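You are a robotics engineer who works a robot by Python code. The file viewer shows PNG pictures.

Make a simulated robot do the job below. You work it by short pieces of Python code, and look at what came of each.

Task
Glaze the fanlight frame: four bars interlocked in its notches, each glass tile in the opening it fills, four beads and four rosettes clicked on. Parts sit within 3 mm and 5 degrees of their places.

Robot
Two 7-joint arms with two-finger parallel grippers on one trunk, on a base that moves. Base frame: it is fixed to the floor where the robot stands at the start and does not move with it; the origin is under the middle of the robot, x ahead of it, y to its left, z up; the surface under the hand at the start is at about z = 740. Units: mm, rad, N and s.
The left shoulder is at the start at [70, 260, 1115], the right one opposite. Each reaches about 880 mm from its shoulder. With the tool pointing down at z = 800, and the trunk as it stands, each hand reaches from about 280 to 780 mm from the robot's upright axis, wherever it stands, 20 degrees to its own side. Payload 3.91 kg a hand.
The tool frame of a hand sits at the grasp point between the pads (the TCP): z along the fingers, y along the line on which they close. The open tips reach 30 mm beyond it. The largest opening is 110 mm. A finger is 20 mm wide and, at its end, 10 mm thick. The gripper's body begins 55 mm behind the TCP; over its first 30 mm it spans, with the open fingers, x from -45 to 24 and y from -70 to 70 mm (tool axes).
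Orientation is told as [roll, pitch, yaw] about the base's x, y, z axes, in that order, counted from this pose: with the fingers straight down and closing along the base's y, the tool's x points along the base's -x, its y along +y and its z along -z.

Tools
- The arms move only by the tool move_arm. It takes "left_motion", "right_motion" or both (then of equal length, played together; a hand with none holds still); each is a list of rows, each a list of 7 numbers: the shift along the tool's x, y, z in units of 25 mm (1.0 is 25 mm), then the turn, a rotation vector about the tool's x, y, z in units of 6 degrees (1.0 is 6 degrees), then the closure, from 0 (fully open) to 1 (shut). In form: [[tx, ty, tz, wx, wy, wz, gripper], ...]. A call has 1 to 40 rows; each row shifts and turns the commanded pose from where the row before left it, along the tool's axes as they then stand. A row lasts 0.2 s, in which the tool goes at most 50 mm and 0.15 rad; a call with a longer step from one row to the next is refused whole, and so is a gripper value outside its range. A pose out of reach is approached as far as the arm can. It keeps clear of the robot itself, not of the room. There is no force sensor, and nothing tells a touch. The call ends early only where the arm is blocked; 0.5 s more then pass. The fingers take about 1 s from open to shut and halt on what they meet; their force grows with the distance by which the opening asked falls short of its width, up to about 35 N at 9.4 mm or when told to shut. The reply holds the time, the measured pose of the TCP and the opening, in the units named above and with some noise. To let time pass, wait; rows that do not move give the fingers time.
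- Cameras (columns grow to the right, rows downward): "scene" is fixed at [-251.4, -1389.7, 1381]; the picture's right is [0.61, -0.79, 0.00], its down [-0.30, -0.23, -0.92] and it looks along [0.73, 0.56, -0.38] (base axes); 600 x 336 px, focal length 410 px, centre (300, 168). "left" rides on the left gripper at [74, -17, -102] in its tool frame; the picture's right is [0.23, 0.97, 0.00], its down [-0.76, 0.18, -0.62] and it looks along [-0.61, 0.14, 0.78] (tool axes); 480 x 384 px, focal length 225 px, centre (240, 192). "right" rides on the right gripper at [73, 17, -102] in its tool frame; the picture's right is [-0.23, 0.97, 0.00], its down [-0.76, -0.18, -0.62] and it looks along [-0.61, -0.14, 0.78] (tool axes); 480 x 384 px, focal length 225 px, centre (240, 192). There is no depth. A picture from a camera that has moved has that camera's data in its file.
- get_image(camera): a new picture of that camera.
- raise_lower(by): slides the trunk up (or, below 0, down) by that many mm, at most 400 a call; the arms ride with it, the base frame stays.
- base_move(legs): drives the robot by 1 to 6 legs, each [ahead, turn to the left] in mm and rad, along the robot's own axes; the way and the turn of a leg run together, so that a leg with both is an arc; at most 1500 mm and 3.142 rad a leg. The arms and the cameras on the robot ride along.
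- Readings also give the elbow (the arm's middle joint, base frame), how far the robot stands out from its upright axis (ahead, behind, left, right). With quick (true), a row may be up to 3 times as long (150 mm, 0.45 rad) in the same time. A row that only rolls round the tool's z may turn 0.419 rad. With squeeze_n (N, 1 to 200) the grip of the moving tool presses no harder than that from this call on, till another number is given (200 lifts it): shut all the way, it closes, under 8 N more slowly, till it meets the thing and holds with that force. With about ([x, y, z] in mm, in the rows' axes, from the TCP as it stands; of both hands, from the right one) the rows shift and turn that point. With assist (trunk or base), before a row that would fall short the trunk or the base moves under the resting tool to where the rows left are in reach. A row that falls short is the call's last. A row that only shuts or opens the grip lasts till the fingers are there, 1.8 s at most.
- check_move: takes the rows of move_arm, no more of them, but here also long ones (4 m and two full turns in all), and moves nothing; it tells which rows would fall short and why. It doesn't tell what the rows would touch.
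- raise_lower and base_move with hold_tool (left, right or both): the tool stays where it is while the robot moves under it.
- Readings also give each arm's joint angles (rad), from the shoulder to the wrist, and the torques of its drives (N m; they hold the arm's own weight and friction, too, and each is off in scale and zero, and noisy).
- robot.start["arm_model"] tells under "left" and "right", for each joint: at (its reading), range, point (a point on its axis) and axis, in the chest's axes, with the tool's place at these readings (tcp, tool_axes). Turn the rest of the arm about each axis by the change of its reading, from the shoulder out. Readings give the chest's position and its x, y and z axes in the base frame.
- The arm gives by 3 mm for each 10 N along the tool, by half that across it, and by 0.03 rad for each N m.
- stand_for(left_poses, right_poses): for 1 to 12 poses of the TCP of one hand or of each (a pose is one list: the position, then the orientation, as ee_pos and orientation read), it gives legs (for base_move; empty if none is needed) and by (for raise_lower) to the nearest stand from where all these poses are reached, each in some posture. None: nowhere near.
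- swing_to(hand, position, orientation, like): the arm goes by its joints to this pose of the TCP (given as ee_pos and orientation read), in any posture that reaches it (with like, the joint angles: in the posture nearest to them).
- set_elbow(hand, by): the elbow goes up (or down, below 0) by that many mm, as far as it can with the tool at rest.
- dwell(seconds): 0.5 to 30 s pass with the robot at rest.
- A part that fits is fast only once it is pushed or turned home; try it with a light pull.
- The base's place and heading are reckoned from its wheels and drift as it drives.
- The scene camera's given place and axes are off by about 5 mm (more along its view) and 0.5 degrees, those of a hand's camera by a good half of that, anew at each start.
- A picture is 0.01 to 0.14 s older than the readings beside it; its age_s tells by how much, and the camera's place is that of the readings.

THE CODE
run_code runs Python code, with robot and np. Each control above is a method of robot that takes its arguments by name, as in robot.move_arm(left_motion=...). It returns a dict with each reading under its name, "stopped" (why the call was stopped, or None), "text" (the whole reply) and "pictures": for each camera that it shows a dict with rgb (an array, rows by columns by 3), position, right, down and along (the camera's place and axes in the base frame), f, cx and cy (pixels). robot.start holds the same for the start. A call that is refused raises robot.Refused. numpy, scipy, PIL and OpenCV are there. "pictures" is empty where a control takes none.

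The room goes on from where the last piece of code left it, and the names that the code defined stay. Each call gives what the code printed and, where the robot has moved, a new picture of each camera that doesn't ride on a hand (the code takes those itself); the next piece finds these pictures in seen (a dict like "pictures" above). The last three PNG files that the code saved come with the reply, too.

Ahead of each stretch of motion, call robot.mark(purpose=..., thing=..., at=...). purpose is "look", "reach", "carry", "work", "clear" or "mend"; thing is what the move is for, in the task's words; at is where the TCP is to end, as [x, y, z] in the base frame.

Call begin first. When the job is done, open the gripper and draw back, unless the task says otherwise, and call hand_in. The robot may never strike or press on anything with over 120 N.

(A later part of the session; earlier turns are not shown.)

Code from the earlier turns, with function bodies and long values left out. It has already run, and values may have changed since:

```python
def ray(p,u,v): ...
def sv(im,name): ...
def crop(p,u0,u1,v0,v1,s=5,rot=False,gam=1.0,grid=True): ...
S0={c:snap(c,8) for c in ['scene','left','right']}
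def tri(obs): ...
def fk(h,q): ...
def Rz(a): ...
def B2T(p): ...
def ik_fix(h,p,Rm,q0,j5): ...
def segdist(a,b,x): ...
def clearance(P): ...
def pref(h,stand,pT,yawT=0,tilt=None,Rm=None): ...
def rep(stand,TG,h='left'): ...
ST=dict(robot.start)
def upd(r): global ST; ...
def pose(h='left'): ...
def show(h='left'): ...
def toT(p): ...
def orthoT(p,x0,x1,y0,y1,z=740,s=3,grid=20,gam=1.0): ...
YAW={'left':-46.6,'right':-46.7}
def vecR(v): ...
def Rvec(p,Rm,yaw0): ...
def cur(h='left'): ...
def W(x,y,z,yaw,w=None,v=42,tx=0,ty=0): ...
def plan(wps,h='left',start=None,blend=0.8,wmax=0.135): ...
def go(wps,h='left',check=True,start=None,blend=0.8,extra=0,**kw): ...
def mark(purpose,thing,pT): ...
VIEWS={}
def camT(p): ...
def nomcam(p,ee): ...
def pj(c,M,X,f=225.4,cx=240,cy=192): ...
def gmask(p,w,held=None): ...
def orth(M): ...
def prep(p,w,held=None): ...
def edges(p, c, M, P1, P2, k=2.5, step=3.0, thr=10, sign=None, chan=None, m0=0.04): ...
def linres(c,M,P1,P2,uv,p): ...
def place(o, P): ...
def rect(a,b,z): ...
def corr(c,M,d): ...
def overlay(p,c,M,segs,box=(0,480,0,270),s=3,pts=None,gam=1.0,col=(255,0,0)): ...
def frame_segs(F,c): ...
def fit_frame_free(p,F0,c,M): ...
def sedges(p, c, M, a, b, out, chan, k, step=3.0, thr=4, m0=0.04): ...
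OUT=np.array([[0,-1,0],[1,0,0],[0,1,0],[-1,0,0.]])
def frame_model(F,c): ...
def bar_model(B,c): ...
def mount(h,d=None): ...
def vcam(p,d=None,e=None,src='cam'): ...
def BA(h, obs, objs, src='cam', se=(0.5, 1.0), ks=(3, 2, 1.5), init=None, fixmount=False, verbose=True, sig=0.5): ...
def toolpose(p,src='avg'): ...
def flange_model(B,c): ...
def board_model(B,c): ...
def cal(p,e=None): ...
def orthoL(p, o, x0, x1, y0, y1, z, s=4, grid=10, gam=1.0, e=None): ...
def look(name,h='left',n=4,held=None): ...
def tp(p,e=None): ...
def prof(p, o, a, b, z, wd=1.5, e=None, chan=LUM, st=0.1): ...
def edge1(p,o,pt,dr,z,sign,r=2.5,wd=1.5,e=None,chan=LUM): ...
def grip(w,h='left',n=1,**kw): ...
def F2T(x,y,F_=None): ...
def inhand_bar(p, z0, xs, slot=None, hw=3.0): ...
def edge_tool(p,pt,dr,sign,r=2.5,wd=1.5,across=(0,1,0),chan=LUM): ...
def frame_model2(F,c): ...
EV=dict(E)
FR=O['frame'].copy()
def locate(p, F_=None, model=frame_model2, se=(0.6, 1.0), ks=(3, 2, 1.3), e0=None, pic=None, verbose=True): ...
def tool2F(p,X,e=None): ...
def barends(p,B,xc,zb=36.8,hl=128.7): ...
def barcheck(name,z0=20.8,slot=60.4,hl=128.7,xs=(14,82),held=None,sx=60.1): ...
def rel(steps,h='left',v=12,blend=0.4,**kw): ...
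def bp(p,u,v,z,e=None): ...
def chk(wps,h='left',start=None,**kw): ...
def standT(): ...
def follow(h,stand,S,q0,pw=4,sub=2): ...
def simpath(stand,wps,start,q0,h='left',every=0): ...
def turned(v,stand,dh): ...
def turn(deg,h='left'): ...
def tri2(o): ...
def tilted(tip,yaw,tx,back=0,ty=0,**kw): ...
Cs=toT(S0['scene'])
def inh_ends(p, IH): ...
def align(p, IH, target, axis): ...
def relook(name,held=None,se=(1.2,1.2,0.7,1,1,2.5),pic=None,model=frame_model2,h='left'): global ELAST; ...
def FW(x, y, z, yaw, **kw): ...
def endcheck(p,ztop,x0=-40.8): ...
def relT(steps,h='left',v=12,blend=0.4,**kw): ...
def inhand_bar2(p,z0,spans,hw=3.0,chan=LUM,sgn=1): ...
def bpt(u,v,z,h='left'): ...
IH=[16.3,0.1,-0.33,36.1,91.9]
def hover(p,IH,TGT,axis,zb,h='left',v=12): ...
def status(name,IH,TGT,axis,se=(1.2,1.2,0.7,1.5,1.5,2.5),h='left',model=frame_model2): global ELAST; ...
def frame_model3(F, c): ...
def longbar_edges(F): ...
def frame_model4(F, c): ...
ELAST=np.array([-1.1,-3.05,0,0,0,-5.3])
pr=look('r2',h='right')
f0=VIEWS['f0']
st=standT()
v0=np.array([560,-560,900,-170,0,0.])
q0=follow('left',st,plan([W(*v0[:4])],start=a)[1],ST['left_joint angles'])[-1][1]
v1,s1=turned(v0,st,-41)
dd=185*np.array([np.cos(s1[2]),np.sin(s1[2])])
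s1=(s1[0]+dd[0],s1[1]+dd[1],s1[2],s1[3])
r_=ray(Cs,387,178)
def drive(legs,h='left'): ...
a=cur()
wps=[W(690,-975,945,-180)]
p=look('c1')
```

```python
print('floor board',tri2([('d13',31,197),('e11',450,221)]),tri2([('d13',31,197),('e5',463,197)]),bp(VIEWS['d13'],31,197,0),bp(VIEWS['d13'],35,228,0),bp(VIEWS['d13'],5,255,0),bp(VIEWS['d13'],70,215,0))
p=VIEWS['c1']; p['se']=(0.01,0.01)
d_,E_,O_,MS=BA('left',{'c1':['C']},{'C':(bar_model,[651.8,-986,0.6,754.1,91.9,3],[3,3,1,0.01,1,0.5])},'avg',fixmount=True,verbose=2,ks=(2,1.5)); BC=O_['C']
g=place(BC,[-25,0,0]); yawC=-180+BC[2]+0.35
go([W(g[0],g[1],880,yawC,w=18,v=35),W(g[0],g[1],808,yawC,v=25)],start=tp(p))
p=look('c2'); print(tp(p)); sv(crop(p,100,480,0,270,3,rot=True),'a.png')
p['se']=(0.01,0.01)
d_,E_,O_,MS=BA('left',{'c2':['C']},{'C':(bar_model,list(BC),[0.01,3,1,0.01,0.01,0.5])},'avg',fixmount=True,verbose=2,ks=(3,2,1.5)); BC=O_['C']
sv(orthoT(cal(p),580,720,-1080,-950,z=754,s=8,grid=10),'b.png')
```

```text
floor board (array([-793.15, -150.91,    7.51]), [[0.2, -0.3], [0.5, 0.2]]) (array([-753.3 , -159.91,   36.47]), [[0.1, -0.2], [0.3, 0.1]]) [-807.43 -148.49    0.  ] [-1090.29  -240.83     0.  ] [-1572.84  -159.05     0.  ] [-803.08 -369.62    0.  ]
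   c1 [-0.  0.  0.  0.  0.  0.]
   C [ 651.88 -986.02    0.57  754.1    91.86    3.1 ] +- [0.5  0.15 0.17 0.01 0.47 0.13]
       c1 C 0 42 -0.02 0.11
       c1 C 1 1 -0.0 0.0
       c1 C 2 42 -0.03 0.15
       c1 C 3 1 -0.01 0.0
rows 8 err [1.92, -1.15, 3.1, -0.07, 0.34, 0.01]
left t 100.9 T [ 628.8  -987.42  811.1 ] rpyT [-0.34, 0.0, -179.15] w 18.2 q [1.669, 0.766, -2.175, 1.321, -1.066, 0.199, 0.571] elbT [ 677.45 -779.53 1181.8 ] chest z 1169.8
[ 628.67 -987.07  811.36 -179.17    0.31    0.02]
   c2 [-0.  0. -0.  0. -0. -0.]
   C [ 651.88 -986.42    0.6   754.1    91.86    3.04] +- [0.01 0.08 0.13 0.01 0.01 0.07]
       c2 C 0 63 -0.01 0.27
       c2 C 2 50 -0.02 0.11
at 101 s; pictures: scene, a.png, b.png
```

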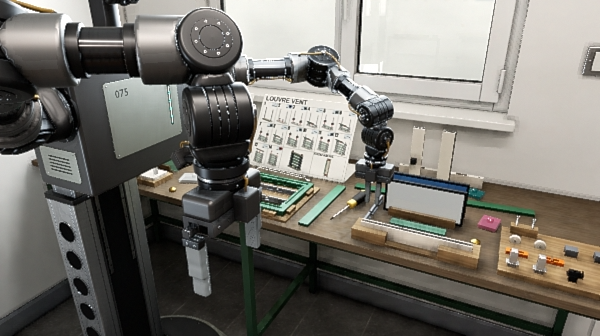

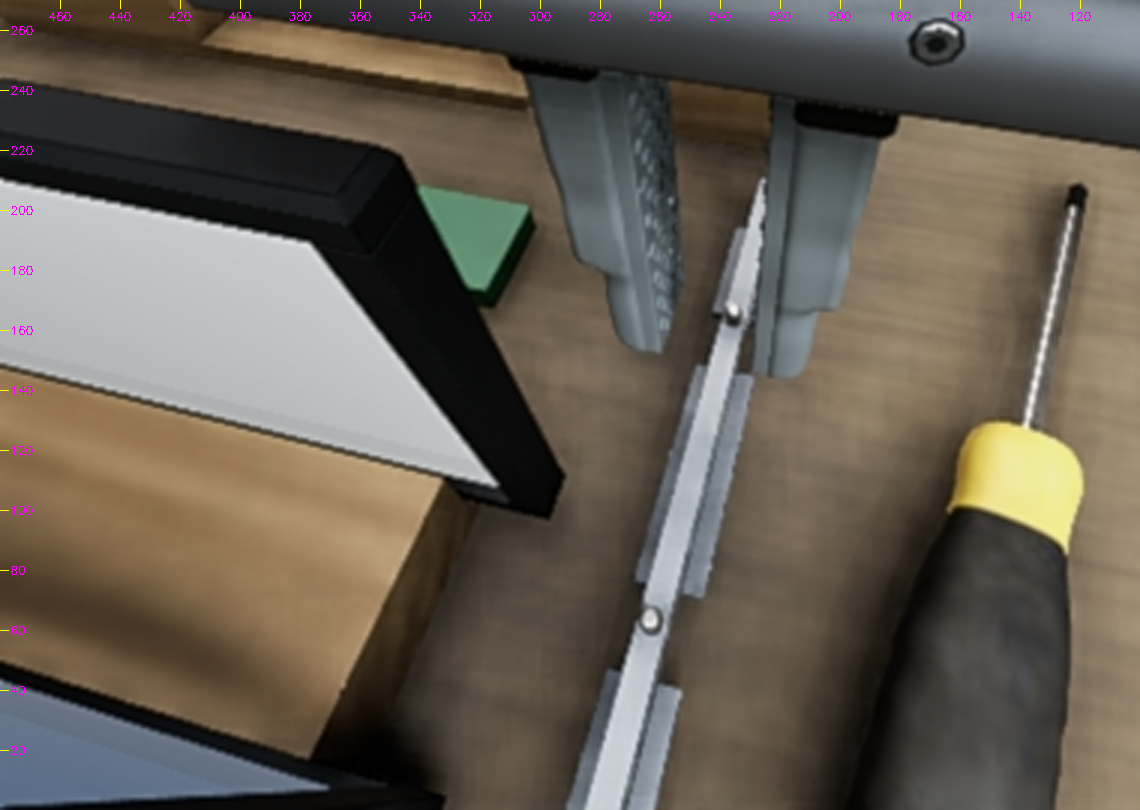

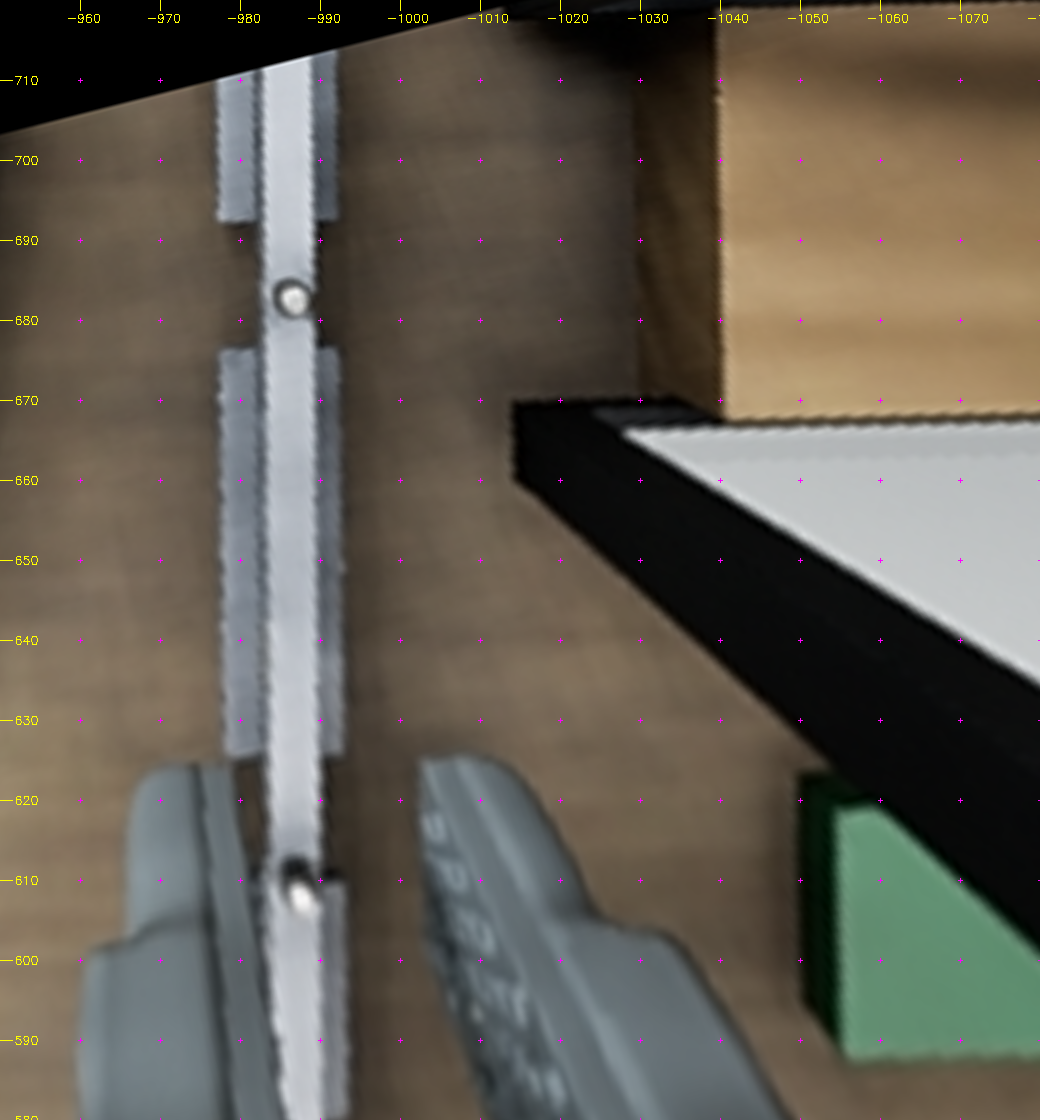

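```python
print('pane top near corner',[bp(VIEWS['c2'],347,219,z) for z in (843,848,853)])
a=tp(VIEWS['c2']); g=place(BC,[-25.3,0,0]); print(g)
go([W(g[0],g[1],797,yawC,v=14),W(g[0],g[1],775.0,yawC,v=12)],start=a,blend=0.5)
grip(0)
p=look('c3'); print(tp(p)); sv(crop(p,190,480,0,270,4,rot=True),'a.png')
print(inhand_bar2(p,20.5,[(14,50),(63,82)]))
```

```text
pane top near corner [array([  649.03, -1026.18,   843.  ]), array([  653.05, -1021.74,   848.  ]), array([  657.07, -1017.3 ,   853.  ])]
[ 626.58 -986.68    0.  ]
rows 4 err [-1.54, 0.38, -0.2, -0.13, -0.05, -0.17]
left t 102.2 T [ 625.04 -986.3   774.8 ] rpyT [0.06, 0.17, -179.21] w 18.2 q [1.587, 0.747, -2.168, 1.283, -1.007, 0.166, 0.567] elbT [ 675.25 -784.71 1157.9 ] chest z 1169.7
left t 103.0 T [ 625.17 -986.73  774.9 ] rpyT [0.06, 0.17, -179.21] w 5.5 q [1.587, 0.747, -2.168, 1.281, -1.007, 0.166, 0.567] elbT [ 675.25 -784.71 1157.9 ] chest z 1169.7
[ 625.15 -986.48  775.42 -179.25   -0.04   -0.21]
(array([ 0.2 , -0.24,  2.98]), 0.1, [31, 24, 31, 25])
at 103 s; pictures: scene, a.png
```

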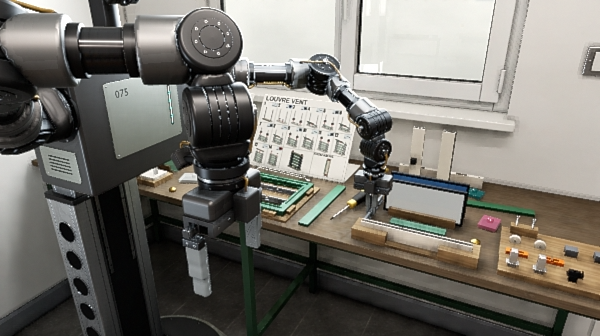

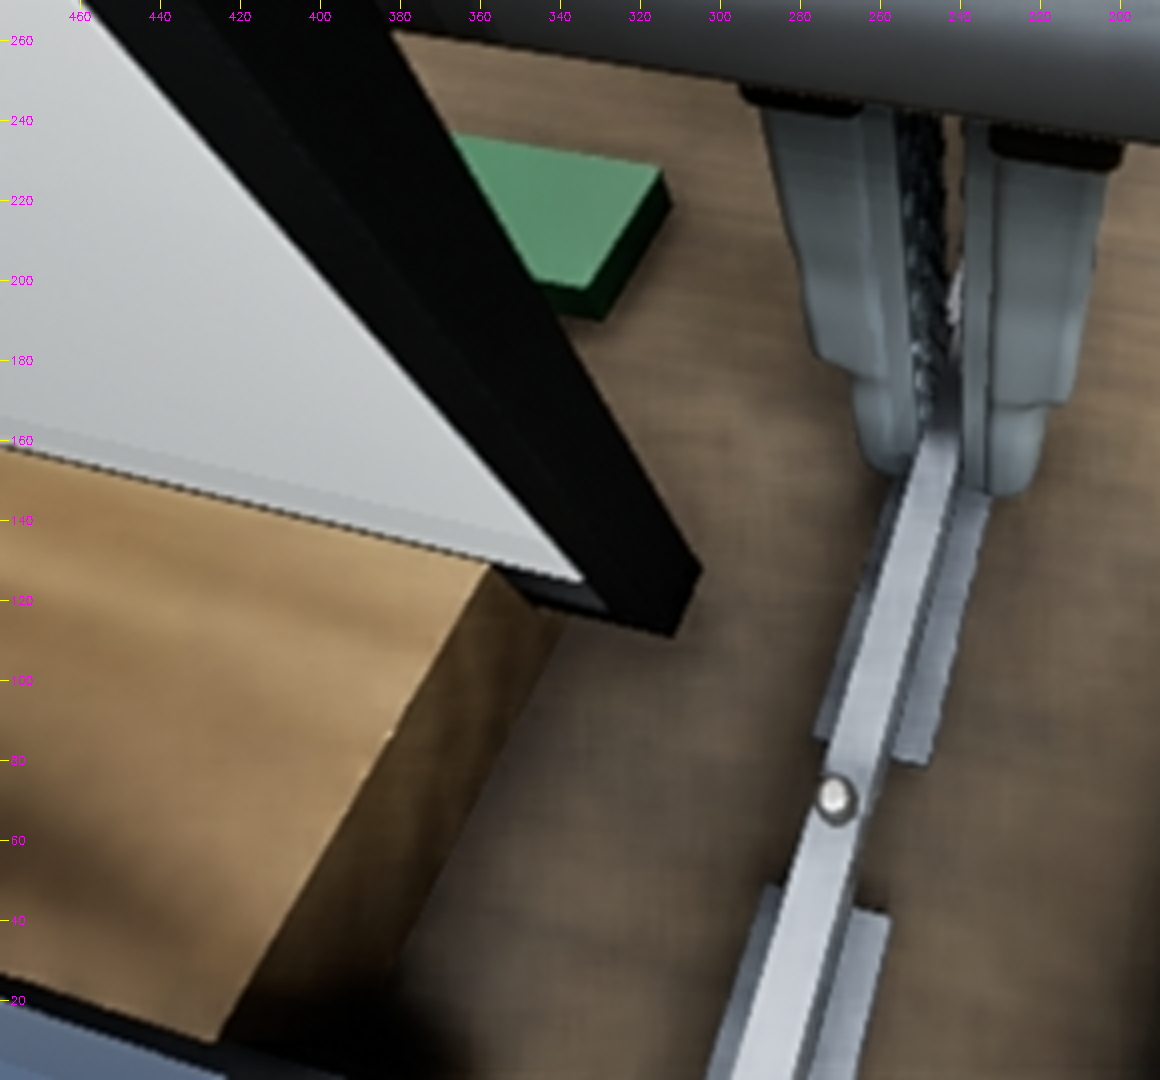

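```python
def reach(stand,pts,q0=[1.7,0.3,-2.05,1.6,-1.1,0.1,0.5],h='left'):
    st=(stand[0],stand[1],np.deg2rad(stand[2]),stand[3] if len(stand)>3 else 1170); print(stand)
    for k,v in pts.items():
        s0=np.r_[fk(h,q0)[0]@Rz(st[2]).T+[st[0],st[1],st[3]],0,0,0]; Rm=Rz(st[2])@fk(h,q0)[1]; s0=Rvec(s0[:3],Rm,-180)
        o=follow(h,st,np.linspace(s0,np.r_[v,0,0][:6],14).tolist().__class__(map(np.array,np.linspace(s0,np.r_[v,0,0][:6],14)))+[np.r_[v,0,0][:6]]*3,q0)[-1]
        print('   ',k,o[0],o[1],np.round(o[2][3]),np.round(clearance(o[2])))
PT={'C':(550,-657,787,-180),'white':(590,-305,775,-180),'whiteUp':(590,-305,840,-180),'orange':(690,-313,775,-180),'mid':(572,-602,790,-180),'farmid':(637,-602,790,-180),'farright':(637,-695,790,-180)}
for s in [(160,-250,-42),(145,-270,-42),(140,-280,-38)]: reach(s,PT)
```

```text
(160, -250, -42)
    C True [ 1.52 -0.26 -2.08  0.93 -1.14  0.25  0.42] [ 569. -435. 1139.] [ 91. 820.]
    white True [ 1.55  0.6  -2.16  2.26 -1.1  -0.38  0.73] [ 758. -178. 1146.] [ 78. 563.]
    whiteUp True [ 1.76  0.59 -2.19  2.39 -1.1  -0.24  0.85] [ 755. -180. 1216.] [ 79. 565.]
    orange True [ 1.54  0.77 -2.04  1.98 -1.12 -0.21  0.33] [ 765. -118. 1146.] [ 99. 503.]
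    mid True [ 1.57 -0.07 -2.05  1.26 -1.11  0.13  0.53] [ 629. -394. 1154.] [ 87. 779.]
    farmid True [ 1.55 -0.02 -2.06  1.09 -1.12  0.2   0.33] [ 642. -383. 1148.] [ 82. 768.]
    farright False [ 1.49 -0.39 -2.56  0.47 -0.9   0.75  0.35] [ 532. -450. 1117.] [ 91. 835.]
(145, -270, -42)
    C True [ 1.54 -0.18 -2.05  1.05 -1.13  0.2   0.44] [ 580. -439. 1143.] [ 98. 824.]
    white True [ 1.54  0.69 -2.14  2.27 -1.11 -0.39  0.65] [ 748. -164. 1144.] [ 78. 549.]
    whiteUp True [ 1.76  0.68 -2.19  2.4  -1.11 -0.25  0.77] [ 746. -166. 1212.] [ 79. 551.]
    orange True [ 1.52  0.84 -2.02  1.97 -1.13 -0.21  0.26] [ 750. -111. 1144.] [ 93. 496.]
    mid True [ 1.57 -0.   -2.05  1.34 -1.1   0.11  0.53] [ 633. -397. 1157.] [ 92. 782.]
    farmid True [ 1.56  0.04 -2.06  1.17 -1.11  0.18  0.33] [ 646. -385. 1152.] [ 88. 770.]
    farright False [ 1.47 -0.38 -2.56  0.41 -0.96  0.78  0.26] [ 520. -467. 1108.] [101. 852.]
(140, -280, -38)
    C True [ 1.53 -0.26 -2.07  0.96 -1.14  0.23  0.37] [ 562. -435. 1139.] [102. 820.]
    white True [ 1.55  0.64 -2.13  2.22 -1.1  -0.35  0.59] [ 733. -151. 1146.] [ 78. 536.]
    whiteUp True [ 1.76  0.64 -2.17  2.35 -1.11 -0.21  0.7 ] [ 731. -152. 1213.] [ 79. 537.]
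    orange True [ 1.54  0.76 -2.03  1.91 -1.12 -0.18  0.21] [ 734. -109. 1146.] [ 95. 494.]
    mid True [ 1.57 -0.07 -2.05  1.27 -1.11  0.13  0.47] [ 618. -392. 1154.] [ 94. 777.]
    farmid True [ 1.55 -0.04 -2.06  1.08 -1.12  0.21  0.26] [ 626. -383. 1148.] [ 89. 768.]
    farright False [ 1.51 -0.39 -2.56  0.53 -0.86  0.74  0.34] [ 525. -454. 1124.] [107. 839.]
at 103 s; pictures: none, as the robot has not moved
```

```python
a=tp(VIEWS['c3']); a[4:]=0
tgt=FW(-26,-49.3,838,-180+0.78+0.3,v=30)
mark('carry','second short bar',np.r_[tgt['v6'][:2],787])
wps=[W(a[0]-1,a[1],835,a[3],v=22),W(600,-970,895,-182),W(380,-960,900,-224)]
go(wps,start=a)
drive([(-172,6),(0,39.5)])
go([FW(-26,-49.3,880,-179),tgt])
HB=[[[x,y,z] for x in (-70,120) for y in (-8,8) for z in (15,37)]]
p=look('c4',held=HB); print(tp(p))
locate(p,se=(6,6,0.6,1,1,10),ks=(9,6,3,2,1.3),e0=ELAST,pic='a.png',model=frame_model3)
print(inhand_bar2(p,21.2,[(14,50),(63,82)]))
```

```text
rows 12 err [2.51, -3.78, -3.7, 0.15, -0.28, 0.03]
left t 105.9 T [ 382.51 -963.78  896.3 ] rpyT [0.23, 0.17, 136.15] w 5.4 q [1.831, 0.424, -2.059, 1.74, -1.157, 0.166, 0.503] elbT [ 569.14 -841.6  1247.3 ] chest z 1170.3
turned 45.84 stand [ 153.  -266.3] -42.56
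left t 109.9 T [ 682.08 -478.15  895.8 ] rpyT [-0.23, 0.11, -177.77] w 5.4 q [1.831, 0.421, -2.058, 1.731, -1.162, 0.175, 0.497] elbT [ 719.71 -261.78 1249.2 ] chest z 1170.5
rows 9 err [-0.04, -0.81, 0.7, -0.33, -0.17, 0.05]
left t 112.1 T [ 551.85 -656.27  838.7 ] rpyT [0.17, -0.06, -178.81] w 5.4 q [1.651, -0.157, -2.049, 1.157, -1.143, 0.262, 0.546] elbT [ 593.24 -436.13 1189.5 ] chest z 1171.9
[ 551.63 -656.09  839.89 -178.75   -0.18    0.02]
locate e [ -4.59  -4.68  -0.72  -0.21  -0.11 -14.75] sd [0.24 0.16 0.13 0.9  0.96 1.35] n 277 med|r| 0.07
(array([ 0.26, -0.42,  2.99]), 0.08, [31, 24, 30, 25])
at 112 s; pictures: scene, a.png
```

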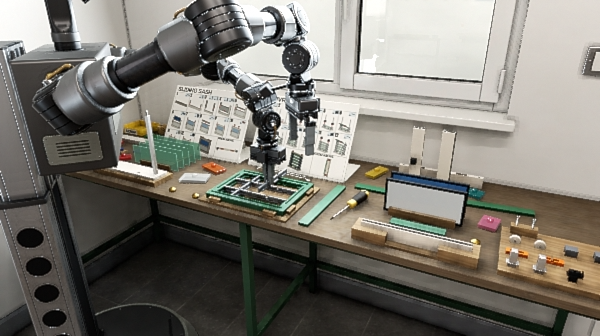

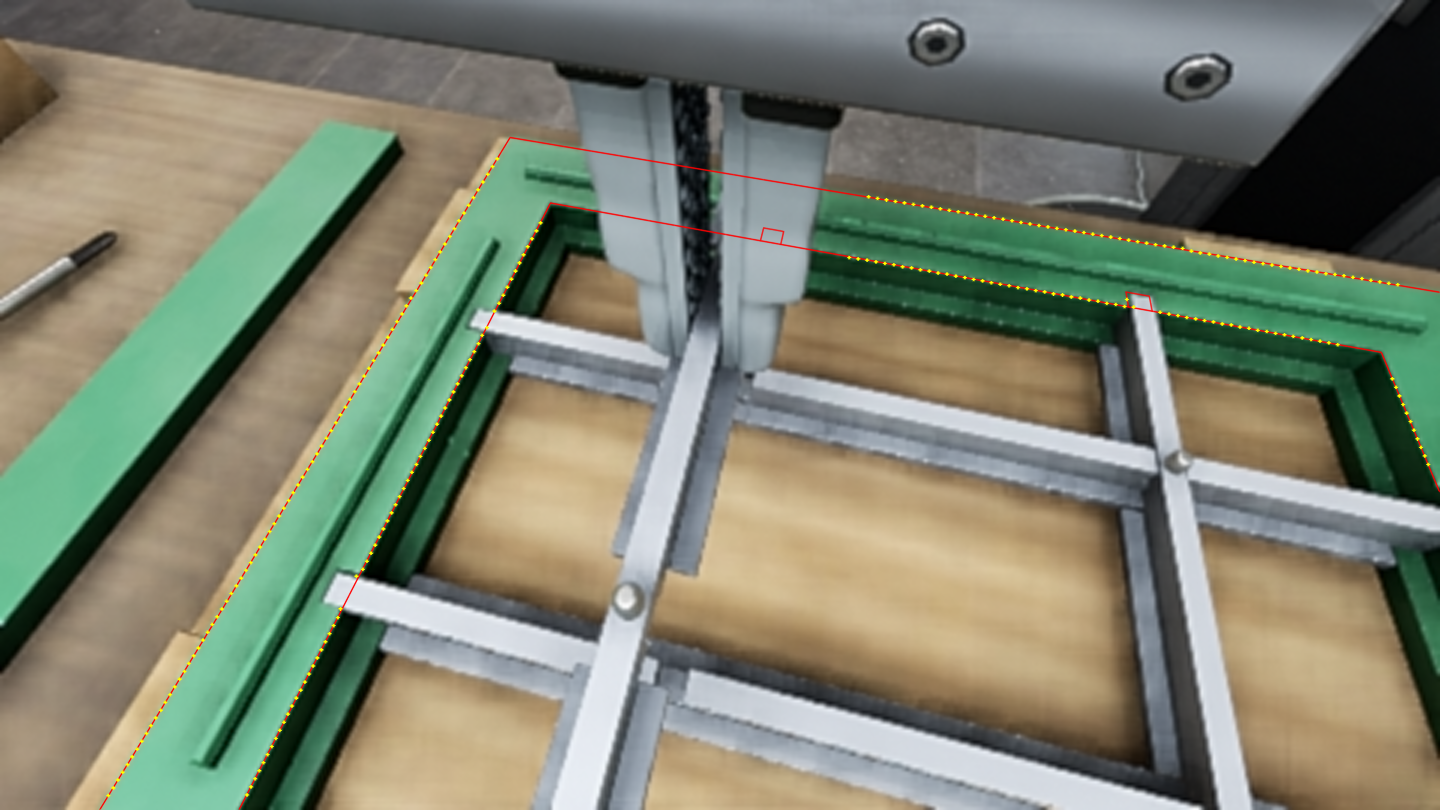

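```python
p=VIEWS['c4']
for nm in ('c3','c4'): print([round(edge_tool(VIEWS[nm],(50,y,33.2),(1,0,0),-1,wd=0.8,chan=[-1,0,1]),2) for y in (-5.8,6.6)],[round(edge_tool(VIEWS[nm],(66,y,33.2),(1,0,0),1,wd=0.8,chan=[-1,0,1]),2) for y in (-5.8,6.6)])
print(bpt(270.6,70.3,18.2))
for x in (-40,32): print(x,[np.mean([edge1(p,FR,(x+s*3,y),(1,0),766.7,-s,e=p['e'],r=1.5,wd=5) for s in (-1,1)]).round(2) for y in (-100,-10,30)],'end',round(edge1(p,FR,(x,-128.7),(0,1),766.7,1,e=p['e'],r=1.5),2))
print('D',[np.mean([edge1(p,FR,(x,60.4+s*3),(0,1),766.7,-s,e=p['e'],r=1.5,wd=5) for s in (-1,1)]).round(2) for x in (-70,0,45)])
```

```text
[48.82, 48.95] [65.4, 65.54]
[48.79, 48.8] [65.8, 65.91]
[57.   -0.06 18.2 ]
-40 [np.float64(-40.3), np.float64(-40.22), np.float64(-40.18)] end -128.78
32 [np.float64(32.35), np.float64(32.0), np.float64(31.81)] end -128.77
code20:14: RuntimeWarning: invalid value encountered in scalar divide
  return float(pt@dr+(s*w).sum()/w.sum()-(r+1))
D [np.float64(61.49), np.float64(61.56), np.float64(nan)]
at 112 s; pictures: none, as the robot has not moved
```

```python
IH=[25.25,0.26,-0.42,37.2,91.9]; TGT=(0.0,-49.35); XB=[-40.2,32.1]; SPANS=[(-100,-56),(-43,-15)]
ELAST=p['e']*[1,1,0,0,0,1]
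mark('work','second short bar',np.r_[tgt['v6'][:2],788])
hover(VIEWS['c4'],IH,TGT,'x',768.3)
p,dl,E_=status('c5',IH,TGT,'x',model=frame_model4)
for x in (-40,32): print(x,[np.mean([edge1(p,FR,(x+s*3,y),(1,0),766.7,-s,e=p['e'],r=1.5,wd=5) for s in (-1,1)]).round(2) for y in (-100,-10,30)],'end',round(edge1(p,FR,(x,-128.7),(0,1),766.7,1,e=p['e'],r=1.5),2))
```

```text
align [ 4.54  4.05 -0.05] [[87.36, -53.3, 801.95], [-4.54, -53.38, 801.97], [-96.44, -53.46, 801.99]]
rows 5 err [-1.27, -0.55, 0.77, 0.05, -0.37, 0.07]
left t 113.2 T [ 555.07 -652.71  805.8 ] rpyT [0.17, -0.06, -178.81] w 5.4 q [1.59, -0.159, -2.079, 1.122, -1.108, 0.229, 0.524] elbT [ 590.76 -433.11 1164.  ] chest z 1171.9
locate e [ -4.72  -4.29  -0.26  -0.24   0.17 -14.27] sd [0.05 0.17 0.12 1.08 1.24 0.81] n 306 med|r| 0.12
c5 need [1.23 0.39 0.  ] ends [[90.67, -49.74, 769.37], [-1.23, -49.74, 769.36], [-93.13, -49.74, 769.35]] tool [ 550.3  -657.08  806.56 -179.64   -0.18   -0.01] w 5.4
-40 [np.float64(-40.35), np.float64(-40.2), np.float64(-40.18)] end -128.71
32 [np.float64(32.3), np.float64(31.99), np.float64(31.99)] end -128.72
at 113 s; pictures: scene
```

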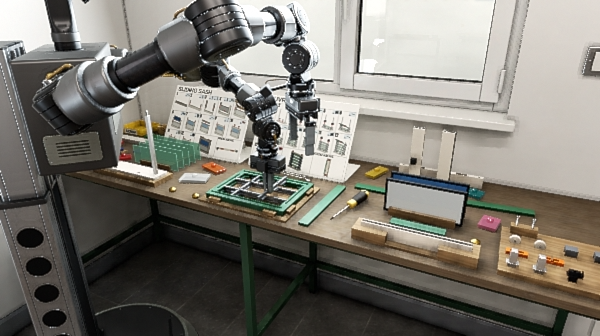

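```python
rel([(1.0,0.3,-1.2,0),(1.0,0.3,-4.7,0)],v=2.5,extra=1)
p,dl,E_=status('c6',IH,TGT,'x',model=frame_model4); print(inhand_bar2(p,21.2,[(14,50),(63,82)]),ST['left_joint torques'])
```

```text
rows 4 err [2.13, 1.13, 1.1, -0.12, -0.21, -0.98]
left t 114.1 T [ 558.19 -651.26  802.2 ] rpyT [0.23, 0.97, -178.92] w 5.4 q [1.583, -0.162, -2.087, 1.119, -1.107, 0.213, 0.524] elbT [ 592.92 -435.15 1159.5 ] chest z 1171.9
locate e [ -5.27  -5.03  -0.69  -0.41   0.37 -14.8 ] sd [0.05 0.2  0.14 1.09 1.24 0.87] n 289 med|r| 0.14
c6 need [-1.64 -0.75  0.05] ends [[93.53, -48.71, 767.18], [1.64, -48.62, 765.65], [-90.25, -48.54, 764.12]] tool [ 552.54 -655.86  802.42 -179.7    -0.23   -0.95] w 5.4
(array([ 0.26, -0.39,  3.  ]), 0.1, [31, 24, 30, 25]) [23.79, 0.63, 5.45, -0.41, -0.08, 0.45, 0.05]
at 114 s; pictures: scene
```

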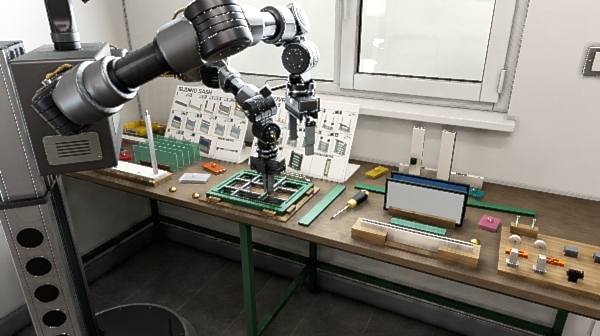

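```python
rel([(-1.3,-0.7,0,0.03)],v=0.8,extra=1)
p,dl,E_=status('c7',IH,TGT,'x',model=frame_model4); print(inhand_bar2(p,21.2,[(14,50),(63,82)]),ST['left_joint torques'])
```

```text
rows 4 err [-0.68, -0.03, -1.6, 0.2, -0.04, -0.92]
left t 115.0 T [ 556.22 -652.01  800.6 ] rpyT [0.06, 0.92, -178.69] w 5.4 q [1.581, -0.168, -2.087, 1.11, -1.11, 0.218, 0.522] elbT [ 590.27 -435.16 1159.3 ] chest z 1171.9
locate e [ -4.67  -4.9    0.21  -0.13   0.44 -14.54] sd [0.05 0.19 0.14 1.08 1.25 0.87] n 295 med|r| 0.14
c7 need [-1.52 -0.2  -0.09] ends [[93.41, -48.96, 766.83], [1.52, -49.11, 765.38], [-90.37, -49.26, 763.94]] tool [ 552.46 -656.5   802.18 -179.55   -0.09   -0.9 ] w 5.4
(array([ 0.27, -0.42,  2.99]), 0.09, [31, 24, 30, 25]) [24.7, -0.24, 6.32, -0.35, 0.58, 0.35, -0.02]
at 115 s; pictures: scene
```

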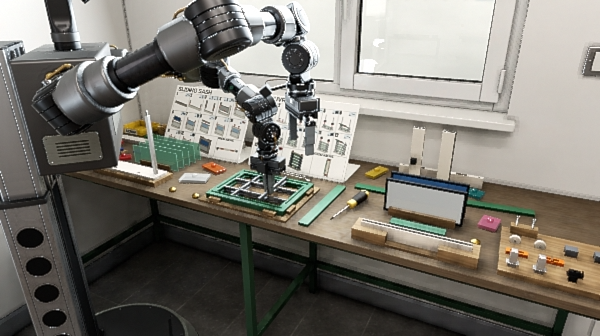

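```python
rel([(-1.3,-0.1,0.4,0)],v=0.8,extra=1)
p,dl,E_=status('c8',IH,TGT,'x',model=frame_model4); print(inhand_bar2(p,21.2,[(14,50),(63,82)]),ST['left_joint torques'])
```

```text
rows 4 err [1.48, -0.53, -1.6, -0.06, -0.11, -0.06]
left t 115.9 T [ 556.4  -652.65  799.4 ] rpyT [0.11, 0.06, -178.75] w 5.4 q [1.578, -0.162, -2.082, 1.112, -1.105, 0.223, 0.52] elbT [ 591.81 -434.03 1158.3 ] chest z 1173.8
locate e [ -4.94  -3.67   0.77  -0.04   0.67 -14.4 ] sd [0.05 0.17 0.12 1.06 1.24 0.82] n 300 med|r| 0.13
c8 need [ 0.47 -0.08 -0.05] ends [[91.44, -49.17, 763.54], [-0.46, -49.25, 763.45], [-92.37, -49.33, 763.36]] tool [ 551.02 -656.65  800.63 -179.59   -0.09   -0.06] w 5.4
(array([ 0.27, -0.42,  2.99]), 0.08, [31, 24, 30, 25]) [25.49, -0.03, 7.02, 0.09, 0.35, 0.36, 0.05]
at 116 s; pictures: scene
```

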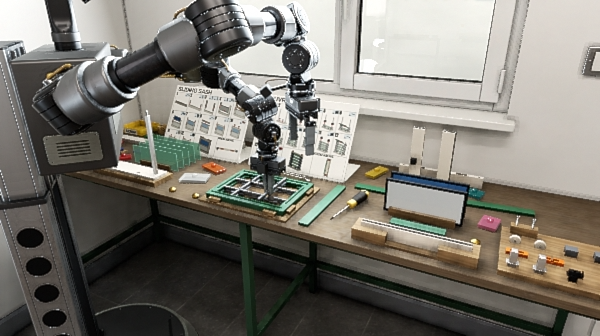

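```python
rel([(0.5,0,-0.3,0),(0.5,0,-3.2,0)],v=2,extra=1)
p,dl,E_=status('c9',IH,TGT,'x',model=frame_model4); print(ST['left_joint torques'])
if max(E_[0,2],E_[2,2])<761.6:
    rel([(dl[0]*0.5,dl[1]*0.5,-4,0)],v=2.5,extra=1)
    p,dl,E_=status('c10',IH,TGT,'x',model=frame_model4); print(ST['left_joint torques'])
```

```text
rows 4 err [-0.84, 0.87, 1.1, -0.06, 0.0, -0.23]
left t 116.8 T [ 556.06 -651.77  797.3 ] rpyT [0.0, 0.23, -178.81] w 5.4 q [1.574, -0.168, -2.087, 1.101, -1.105, 0.225, 0.515] elbT [ 590.14 -437.48 1156.  ] chest z 1172.4
locate e [ -4.71  -4.55   0.45  -0.42   0.7  -14.07] sd [0.04 0.18 0.13 1.05 1.24 0.85] n 300 med|r| 0.12
c9 need [ 0.44  0.   -0.03] ends [[91.46, -49.28, 762.38], [-0.44, -49.34, 761.97], [-92.34, -49.39, 761.56]] tool [ 550.92 -656.8   799.06 -179.61    0.01   -0.25] w 5.4
[25.26, 0.26, 5.77, -1.03, 0.52, 0.01, -0.05]
at 117 s; pictures: scene
```

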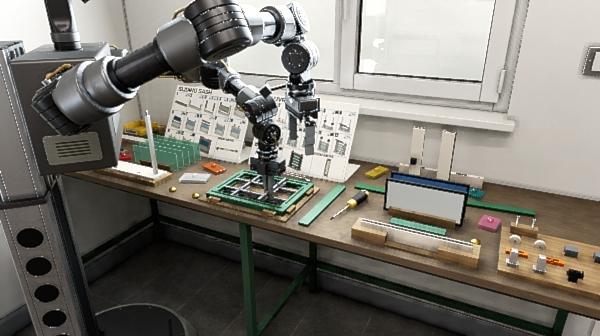

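```python
rel([(1.4,0,-0.2,0)],v=0.7,extra=1)
p,dl,E_=status('c10',IH,TGT,'x',model=frame_model4); print(ST['left_joint torques'])
```

```text
rows 4 err [-1.28, 0.06, 0.0, 0.06, -0.05, -0.4]
left t 117.7 T [ 556.17 -651.69  797.1 ] rpyT [0.06, 0.4, -178.75] w 5.4 q [1.574, -0.168, -2.087, 1.103, -1.105, 0.222, 0.517] elbT [ 590.14 -437.48 1156.  ] chest z 1172.3
locate e [ -4.42  -4.85   0.64  -0.11   0.59 -14.54] sd [0.05 0.18 0.13 1.06 1.24 0.85] n 297 med|r| 0.13
c10 need [ 0.3  -0.02 -0.04] ends [[91.6, -49.25, 762.48], [-0.3, -49.32, 761.85], [-92.2, -49.38, 761.22]] tool [ 550.97 -656.75  798.87 -179.6    -0.04   -0.39] w 5.4
[25.46, 1.74, 5.45, -1.52, 0.41, -0.14, -0.1]
at 118 s; pictures: scene
```

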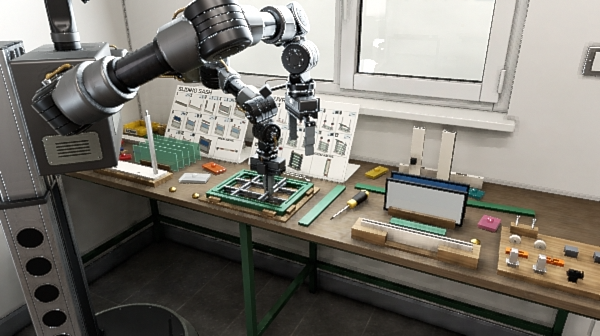

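```python
rel([(1.2,0,0.4,0)],v=0.7,extra=1)
p,dl,E_=status('c11',IH,TGT,'x',model=frame_model4); print(ST['left_joint torques'])
```

```text
rows 4 err [0.23, 0.02, 0.6, -0.06, -0.12, 0.05]
left t 118.6 T [ 557.6  -651.66  798.1 ] rpyT [0.11, -0.06, -178.81] w 5.4 q [1.573, -0.159, -2.086, 1.103, -1.1, 0.227, 0.51] elbT [ 594.02 -434.14 1157.4 ] chest z 1171.4
locate e [ -5.13  -4.96  -0.04  -1.08   0.56 -15.15] sd [0.04 0.19 0.13 1.07 1.24 0.85] n 291 med|r| 0.12
c11 need [-0.6  -0.27 -0.  ] ends [[92.5, -49.08, 761.35], [0.6, -49.08, 761.46], [-91.3, -49.09, 761.57]] tool [ 552.16 -656.44  798.69 -179.64   -0.1     0.06] w 5.4
[26.57, 2.86, 4.55, -1.45, -0.54, -0.53, -0.06]
at 119 s; pictures: scene
```

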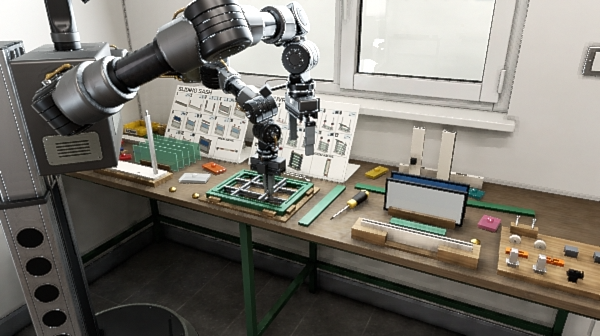

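```python
rel([(-0.5,0,-1.5,0),(-1.0,-0.15,-5.0,0)],v=2.5,extra=1)
p,dl,E_=status('c12',IH,TGT,'x',model=frame_model4); print(ST['left_joint torques'])
if max(E_[0,2],E_[2,2])<757.6:
    rel([(dl[0]*0.5,dl[1]*0.5,749.0-E_[1,2],0)],v=3,extra=1)
    p,dl,E_=status('c13',IH,TGT,'x',model=frame_model4); print(ST['left_joint torques'])
print(inhand_bar2(p,21.2,[(14,50),(63,82)])); sv(crop(p,0,480,0,270,3,rot=True),'a.png')
```

```text
rows 4 err [1.03, -0.76, 0.5, -0.0, -0.11, -0.06]
left t 119.5 T [ 557.63 -652.58  793.6 ] rpyT [0.11, 0.06, -178.81] w 5.4 q [1.564, -0.164, -2.091, 1.096, -1.096, 0.22, 0.508] elbT [ 592.37 -435.35 1154.4 ] chest z 1173.4
locate e [ -5.15  -4.31  -0.58  -0.46   0.37 -14.78] sd [0.04 0.19 0.15 1.15 1.26 0.86] n 252 med|r| 0.14
c12 need [-0.61 -0.26 -0.05] ends [[92.52, -49.0, 756.46], [0.61, -49.07, 756.36], [-91.29, -49.15, 756.26]] tool [ 552.09 -656.44  793.53 -179.59   -0.12   -0.06] w 5.4
[26.59, 1.07, 6.01, -0.76, -0.12, 0.1, -0.05]
rows 5 err [-0.84, 1.06, 4.76, 0.0, -0.0, 0.06]
left t 120.6 T [ 556.49 -651.65  791.  ] rpyT [0.0, -0.06, -178.81] w 5.4 q [1.557, -0.169, -2.094, 1.079, -1.096, 0.227, 0.499] elbT [ 588.95 -436.23 1153.  ] chest z 1172.8
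locate e [ -5.06  -5.23  -0.18  -1.26   0.16 -14.45] sd [0.04 0.19 0.15 1.25 1.25 0.86] n 253 med|r| 0.09
c13 need [-0.52  0.25 -0.05] ends [[92.42, -49.5, 753.8], [0.52, -49.58, 753.92], [-91.38, -49.66, 754.05]] tool [ 552.1  -657.    791.16 -179.59   -0.05    0.07] w 5.4
[22.57, 0.47, 4.47, -1.07, 0.78, -0.41, -0.07]
(array([ 0.27, -0.44,  3.  ]), 0.1, [31, 24, 30, 25])
at 121 s; pictures: scene, a.png
```

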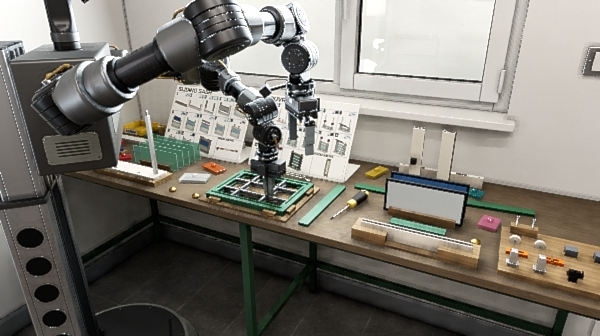

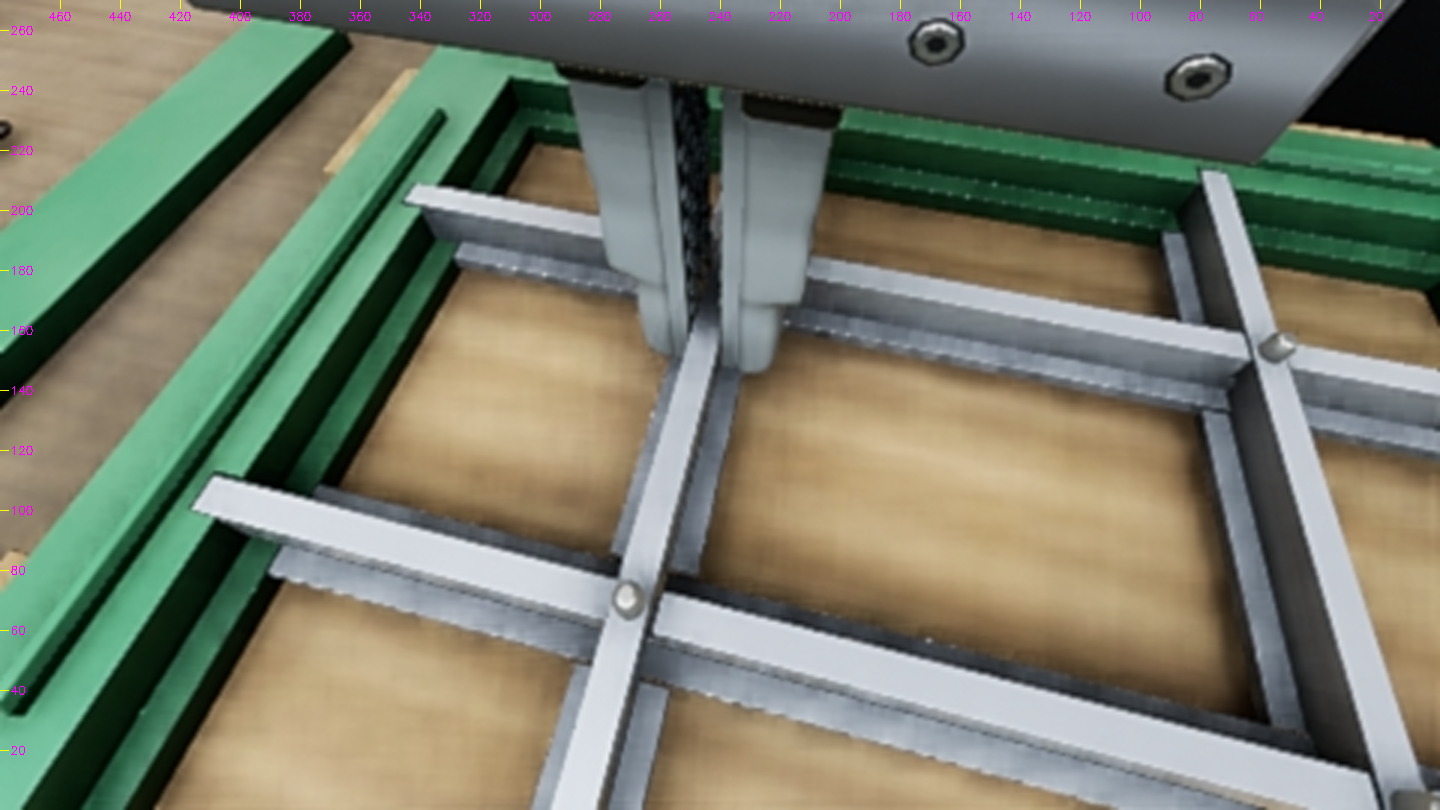

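```python
rel([(-0.4,0,3.0,0),(-1.9,0,3.0,0)],v=1.2,extra=1)
p,dl,E_=status('c14',IH,TGT,'x',model=frame_model4); print(ST['left_joint torques'])
```

```text
rows 6 err [0.18, -0.46, -5.5, 0.11, -0.11, -0.17]
left t 121.9 T [ 554.77 -652.14  788.5 ] rpyT [0.11, 0.17, -178.69] w 5.4 q [1.555, -0.169, -2.093, 1.089, -1.096, 0.213, 0.508] elbT [ 587.05 -437.1  1150.  ] chest z 1172.3
locate e [ -4.53  -3.91   0.89  -0.18  -0.14 -15.35] sd [0.04 0.19 0.15 1.28 1.25 0.81] n 252 med|r| 0.15
c14 need [ 0.05 -0.57 -0.06] ends [[91.85, -48.66, 753.41], [-0.05, -48.76, 753.18], [-91.95, -48.85, 752.96]] tool [ 551.37 -656.15  790.32 -179.58   -0.1    -0.14] w 5.4
[25.92, -0.97, 6.96, -0.11, 0.27, 0.5, -0.01]
at 122 s; pictures: scene
```

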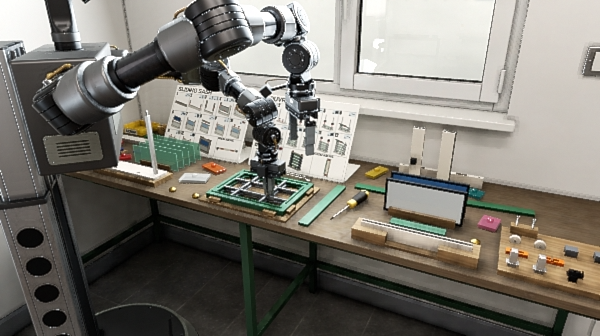

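```python
rel([(0.3,-0.3,-4.3,0)],v=2.5,extra=1)
p,dl,E_=status('c15',IH,TGT,'x',model=frame_model4); print(ST['left_joint torques'],inhand_bar2(p,21.2,[(14,50),(63,82)])); sv(crop(p,0,480,0,270,3,rot=True),'a.png')
```

```text
rows 4 err [0.01, 0.34, 2.6, -0.17, -0.17, 0.05]
left t 122.8 T [ 555.08 -652.1   786.8 ] rpyT [0.17, -0.06, -178.86] w 5.4 q [1.55, -0.169, -2.094, 1.08, -1.093, 0.216, 0.503] elbT [ 588.44 -436.24 1147.6 ] chest z 1173.7
locate e [ -4.4   -4.11   0.57  -0.09  -0.08 -13.43] sd [0.04 0.18 0.14 1.26 1.24 0.79] n 253 med|r| 0.15
c15 need [ 0.06 -0.58 -0.04] ends [[91.84, -48.7, 751.2], [-0.06, -48.75, 751.25], [-91.97, -48.81, 751.29]] tool [ 551.47 -656.12  788.46 -179.61   -0.13    0.03] w 5.4
[24.13, -0.15, 5.54, -0.06, 0.11, -0.04, 0.04] (array([ 0.26, -0.44,  3.  ]), 0.08, [31, 24, 30, 25])
at 123 s; pictures: scene, a.png
```

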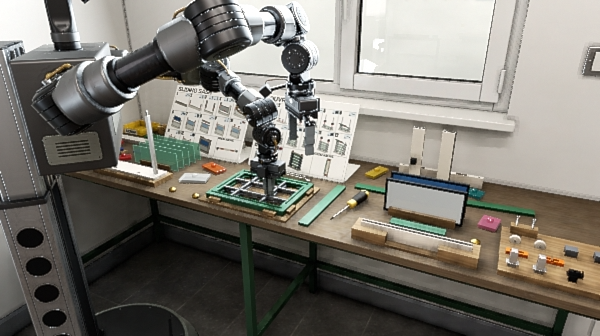

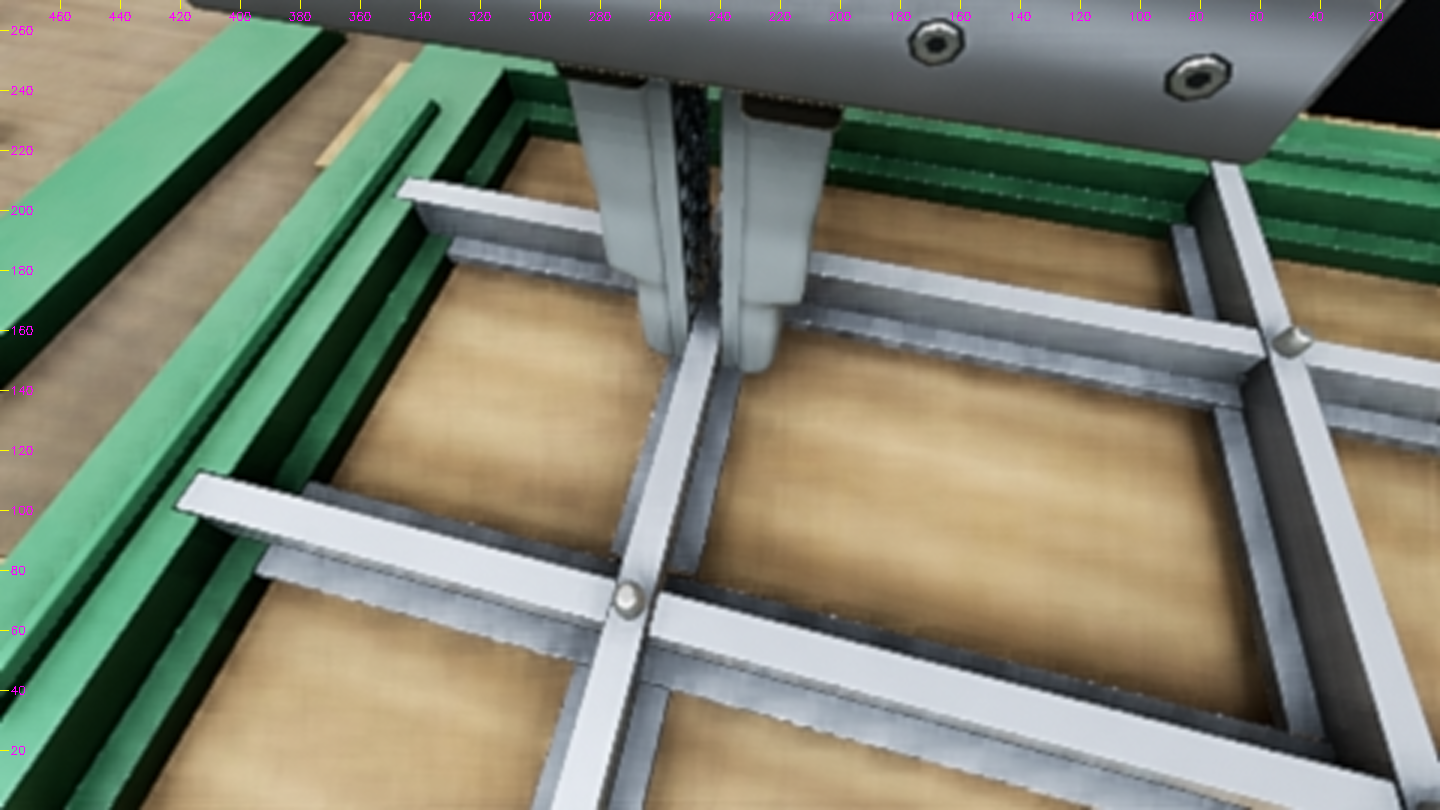

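```python
for k in EV: VIEWS[k]['e']=EV[k]
def tile_model(B,c):
    o=B[:3]; z,a,b=B[3:6]; Rm=Rz(np.deg2rad(o[2])); S=[]
    for (p1,p2),n in zip(rect(a,b,z),OUT):
        p1,p2,n=place(o,p1),place(o,p2),Rm@n
        if (c-p1)@n>0: p1=p1*[1,1,0]+[0,0,ZT]; p2=p2*[1,1,0]+[0,0,ZT]   # silhouette is the bottom edge on sides that face the camera
        S.append((p1,p2,n,TCH))
    return S
ZT=738.1
sv(np.hstack([orthoL(VIEWS[v],[0,0,0],530,740,-390,-230,746,5,e=EV[v]) for v in ('a1','a2')]),'a.png')
sv(crop(VIEWS['a2'],0,200,110,230,7,rot=True),'b.png')
sv(crop(VIEWS['a1'],60,200,10,140,8,rot=True),'c.png')
```

```text
at 123 s; pictures: a.png, b.png, c.png
```

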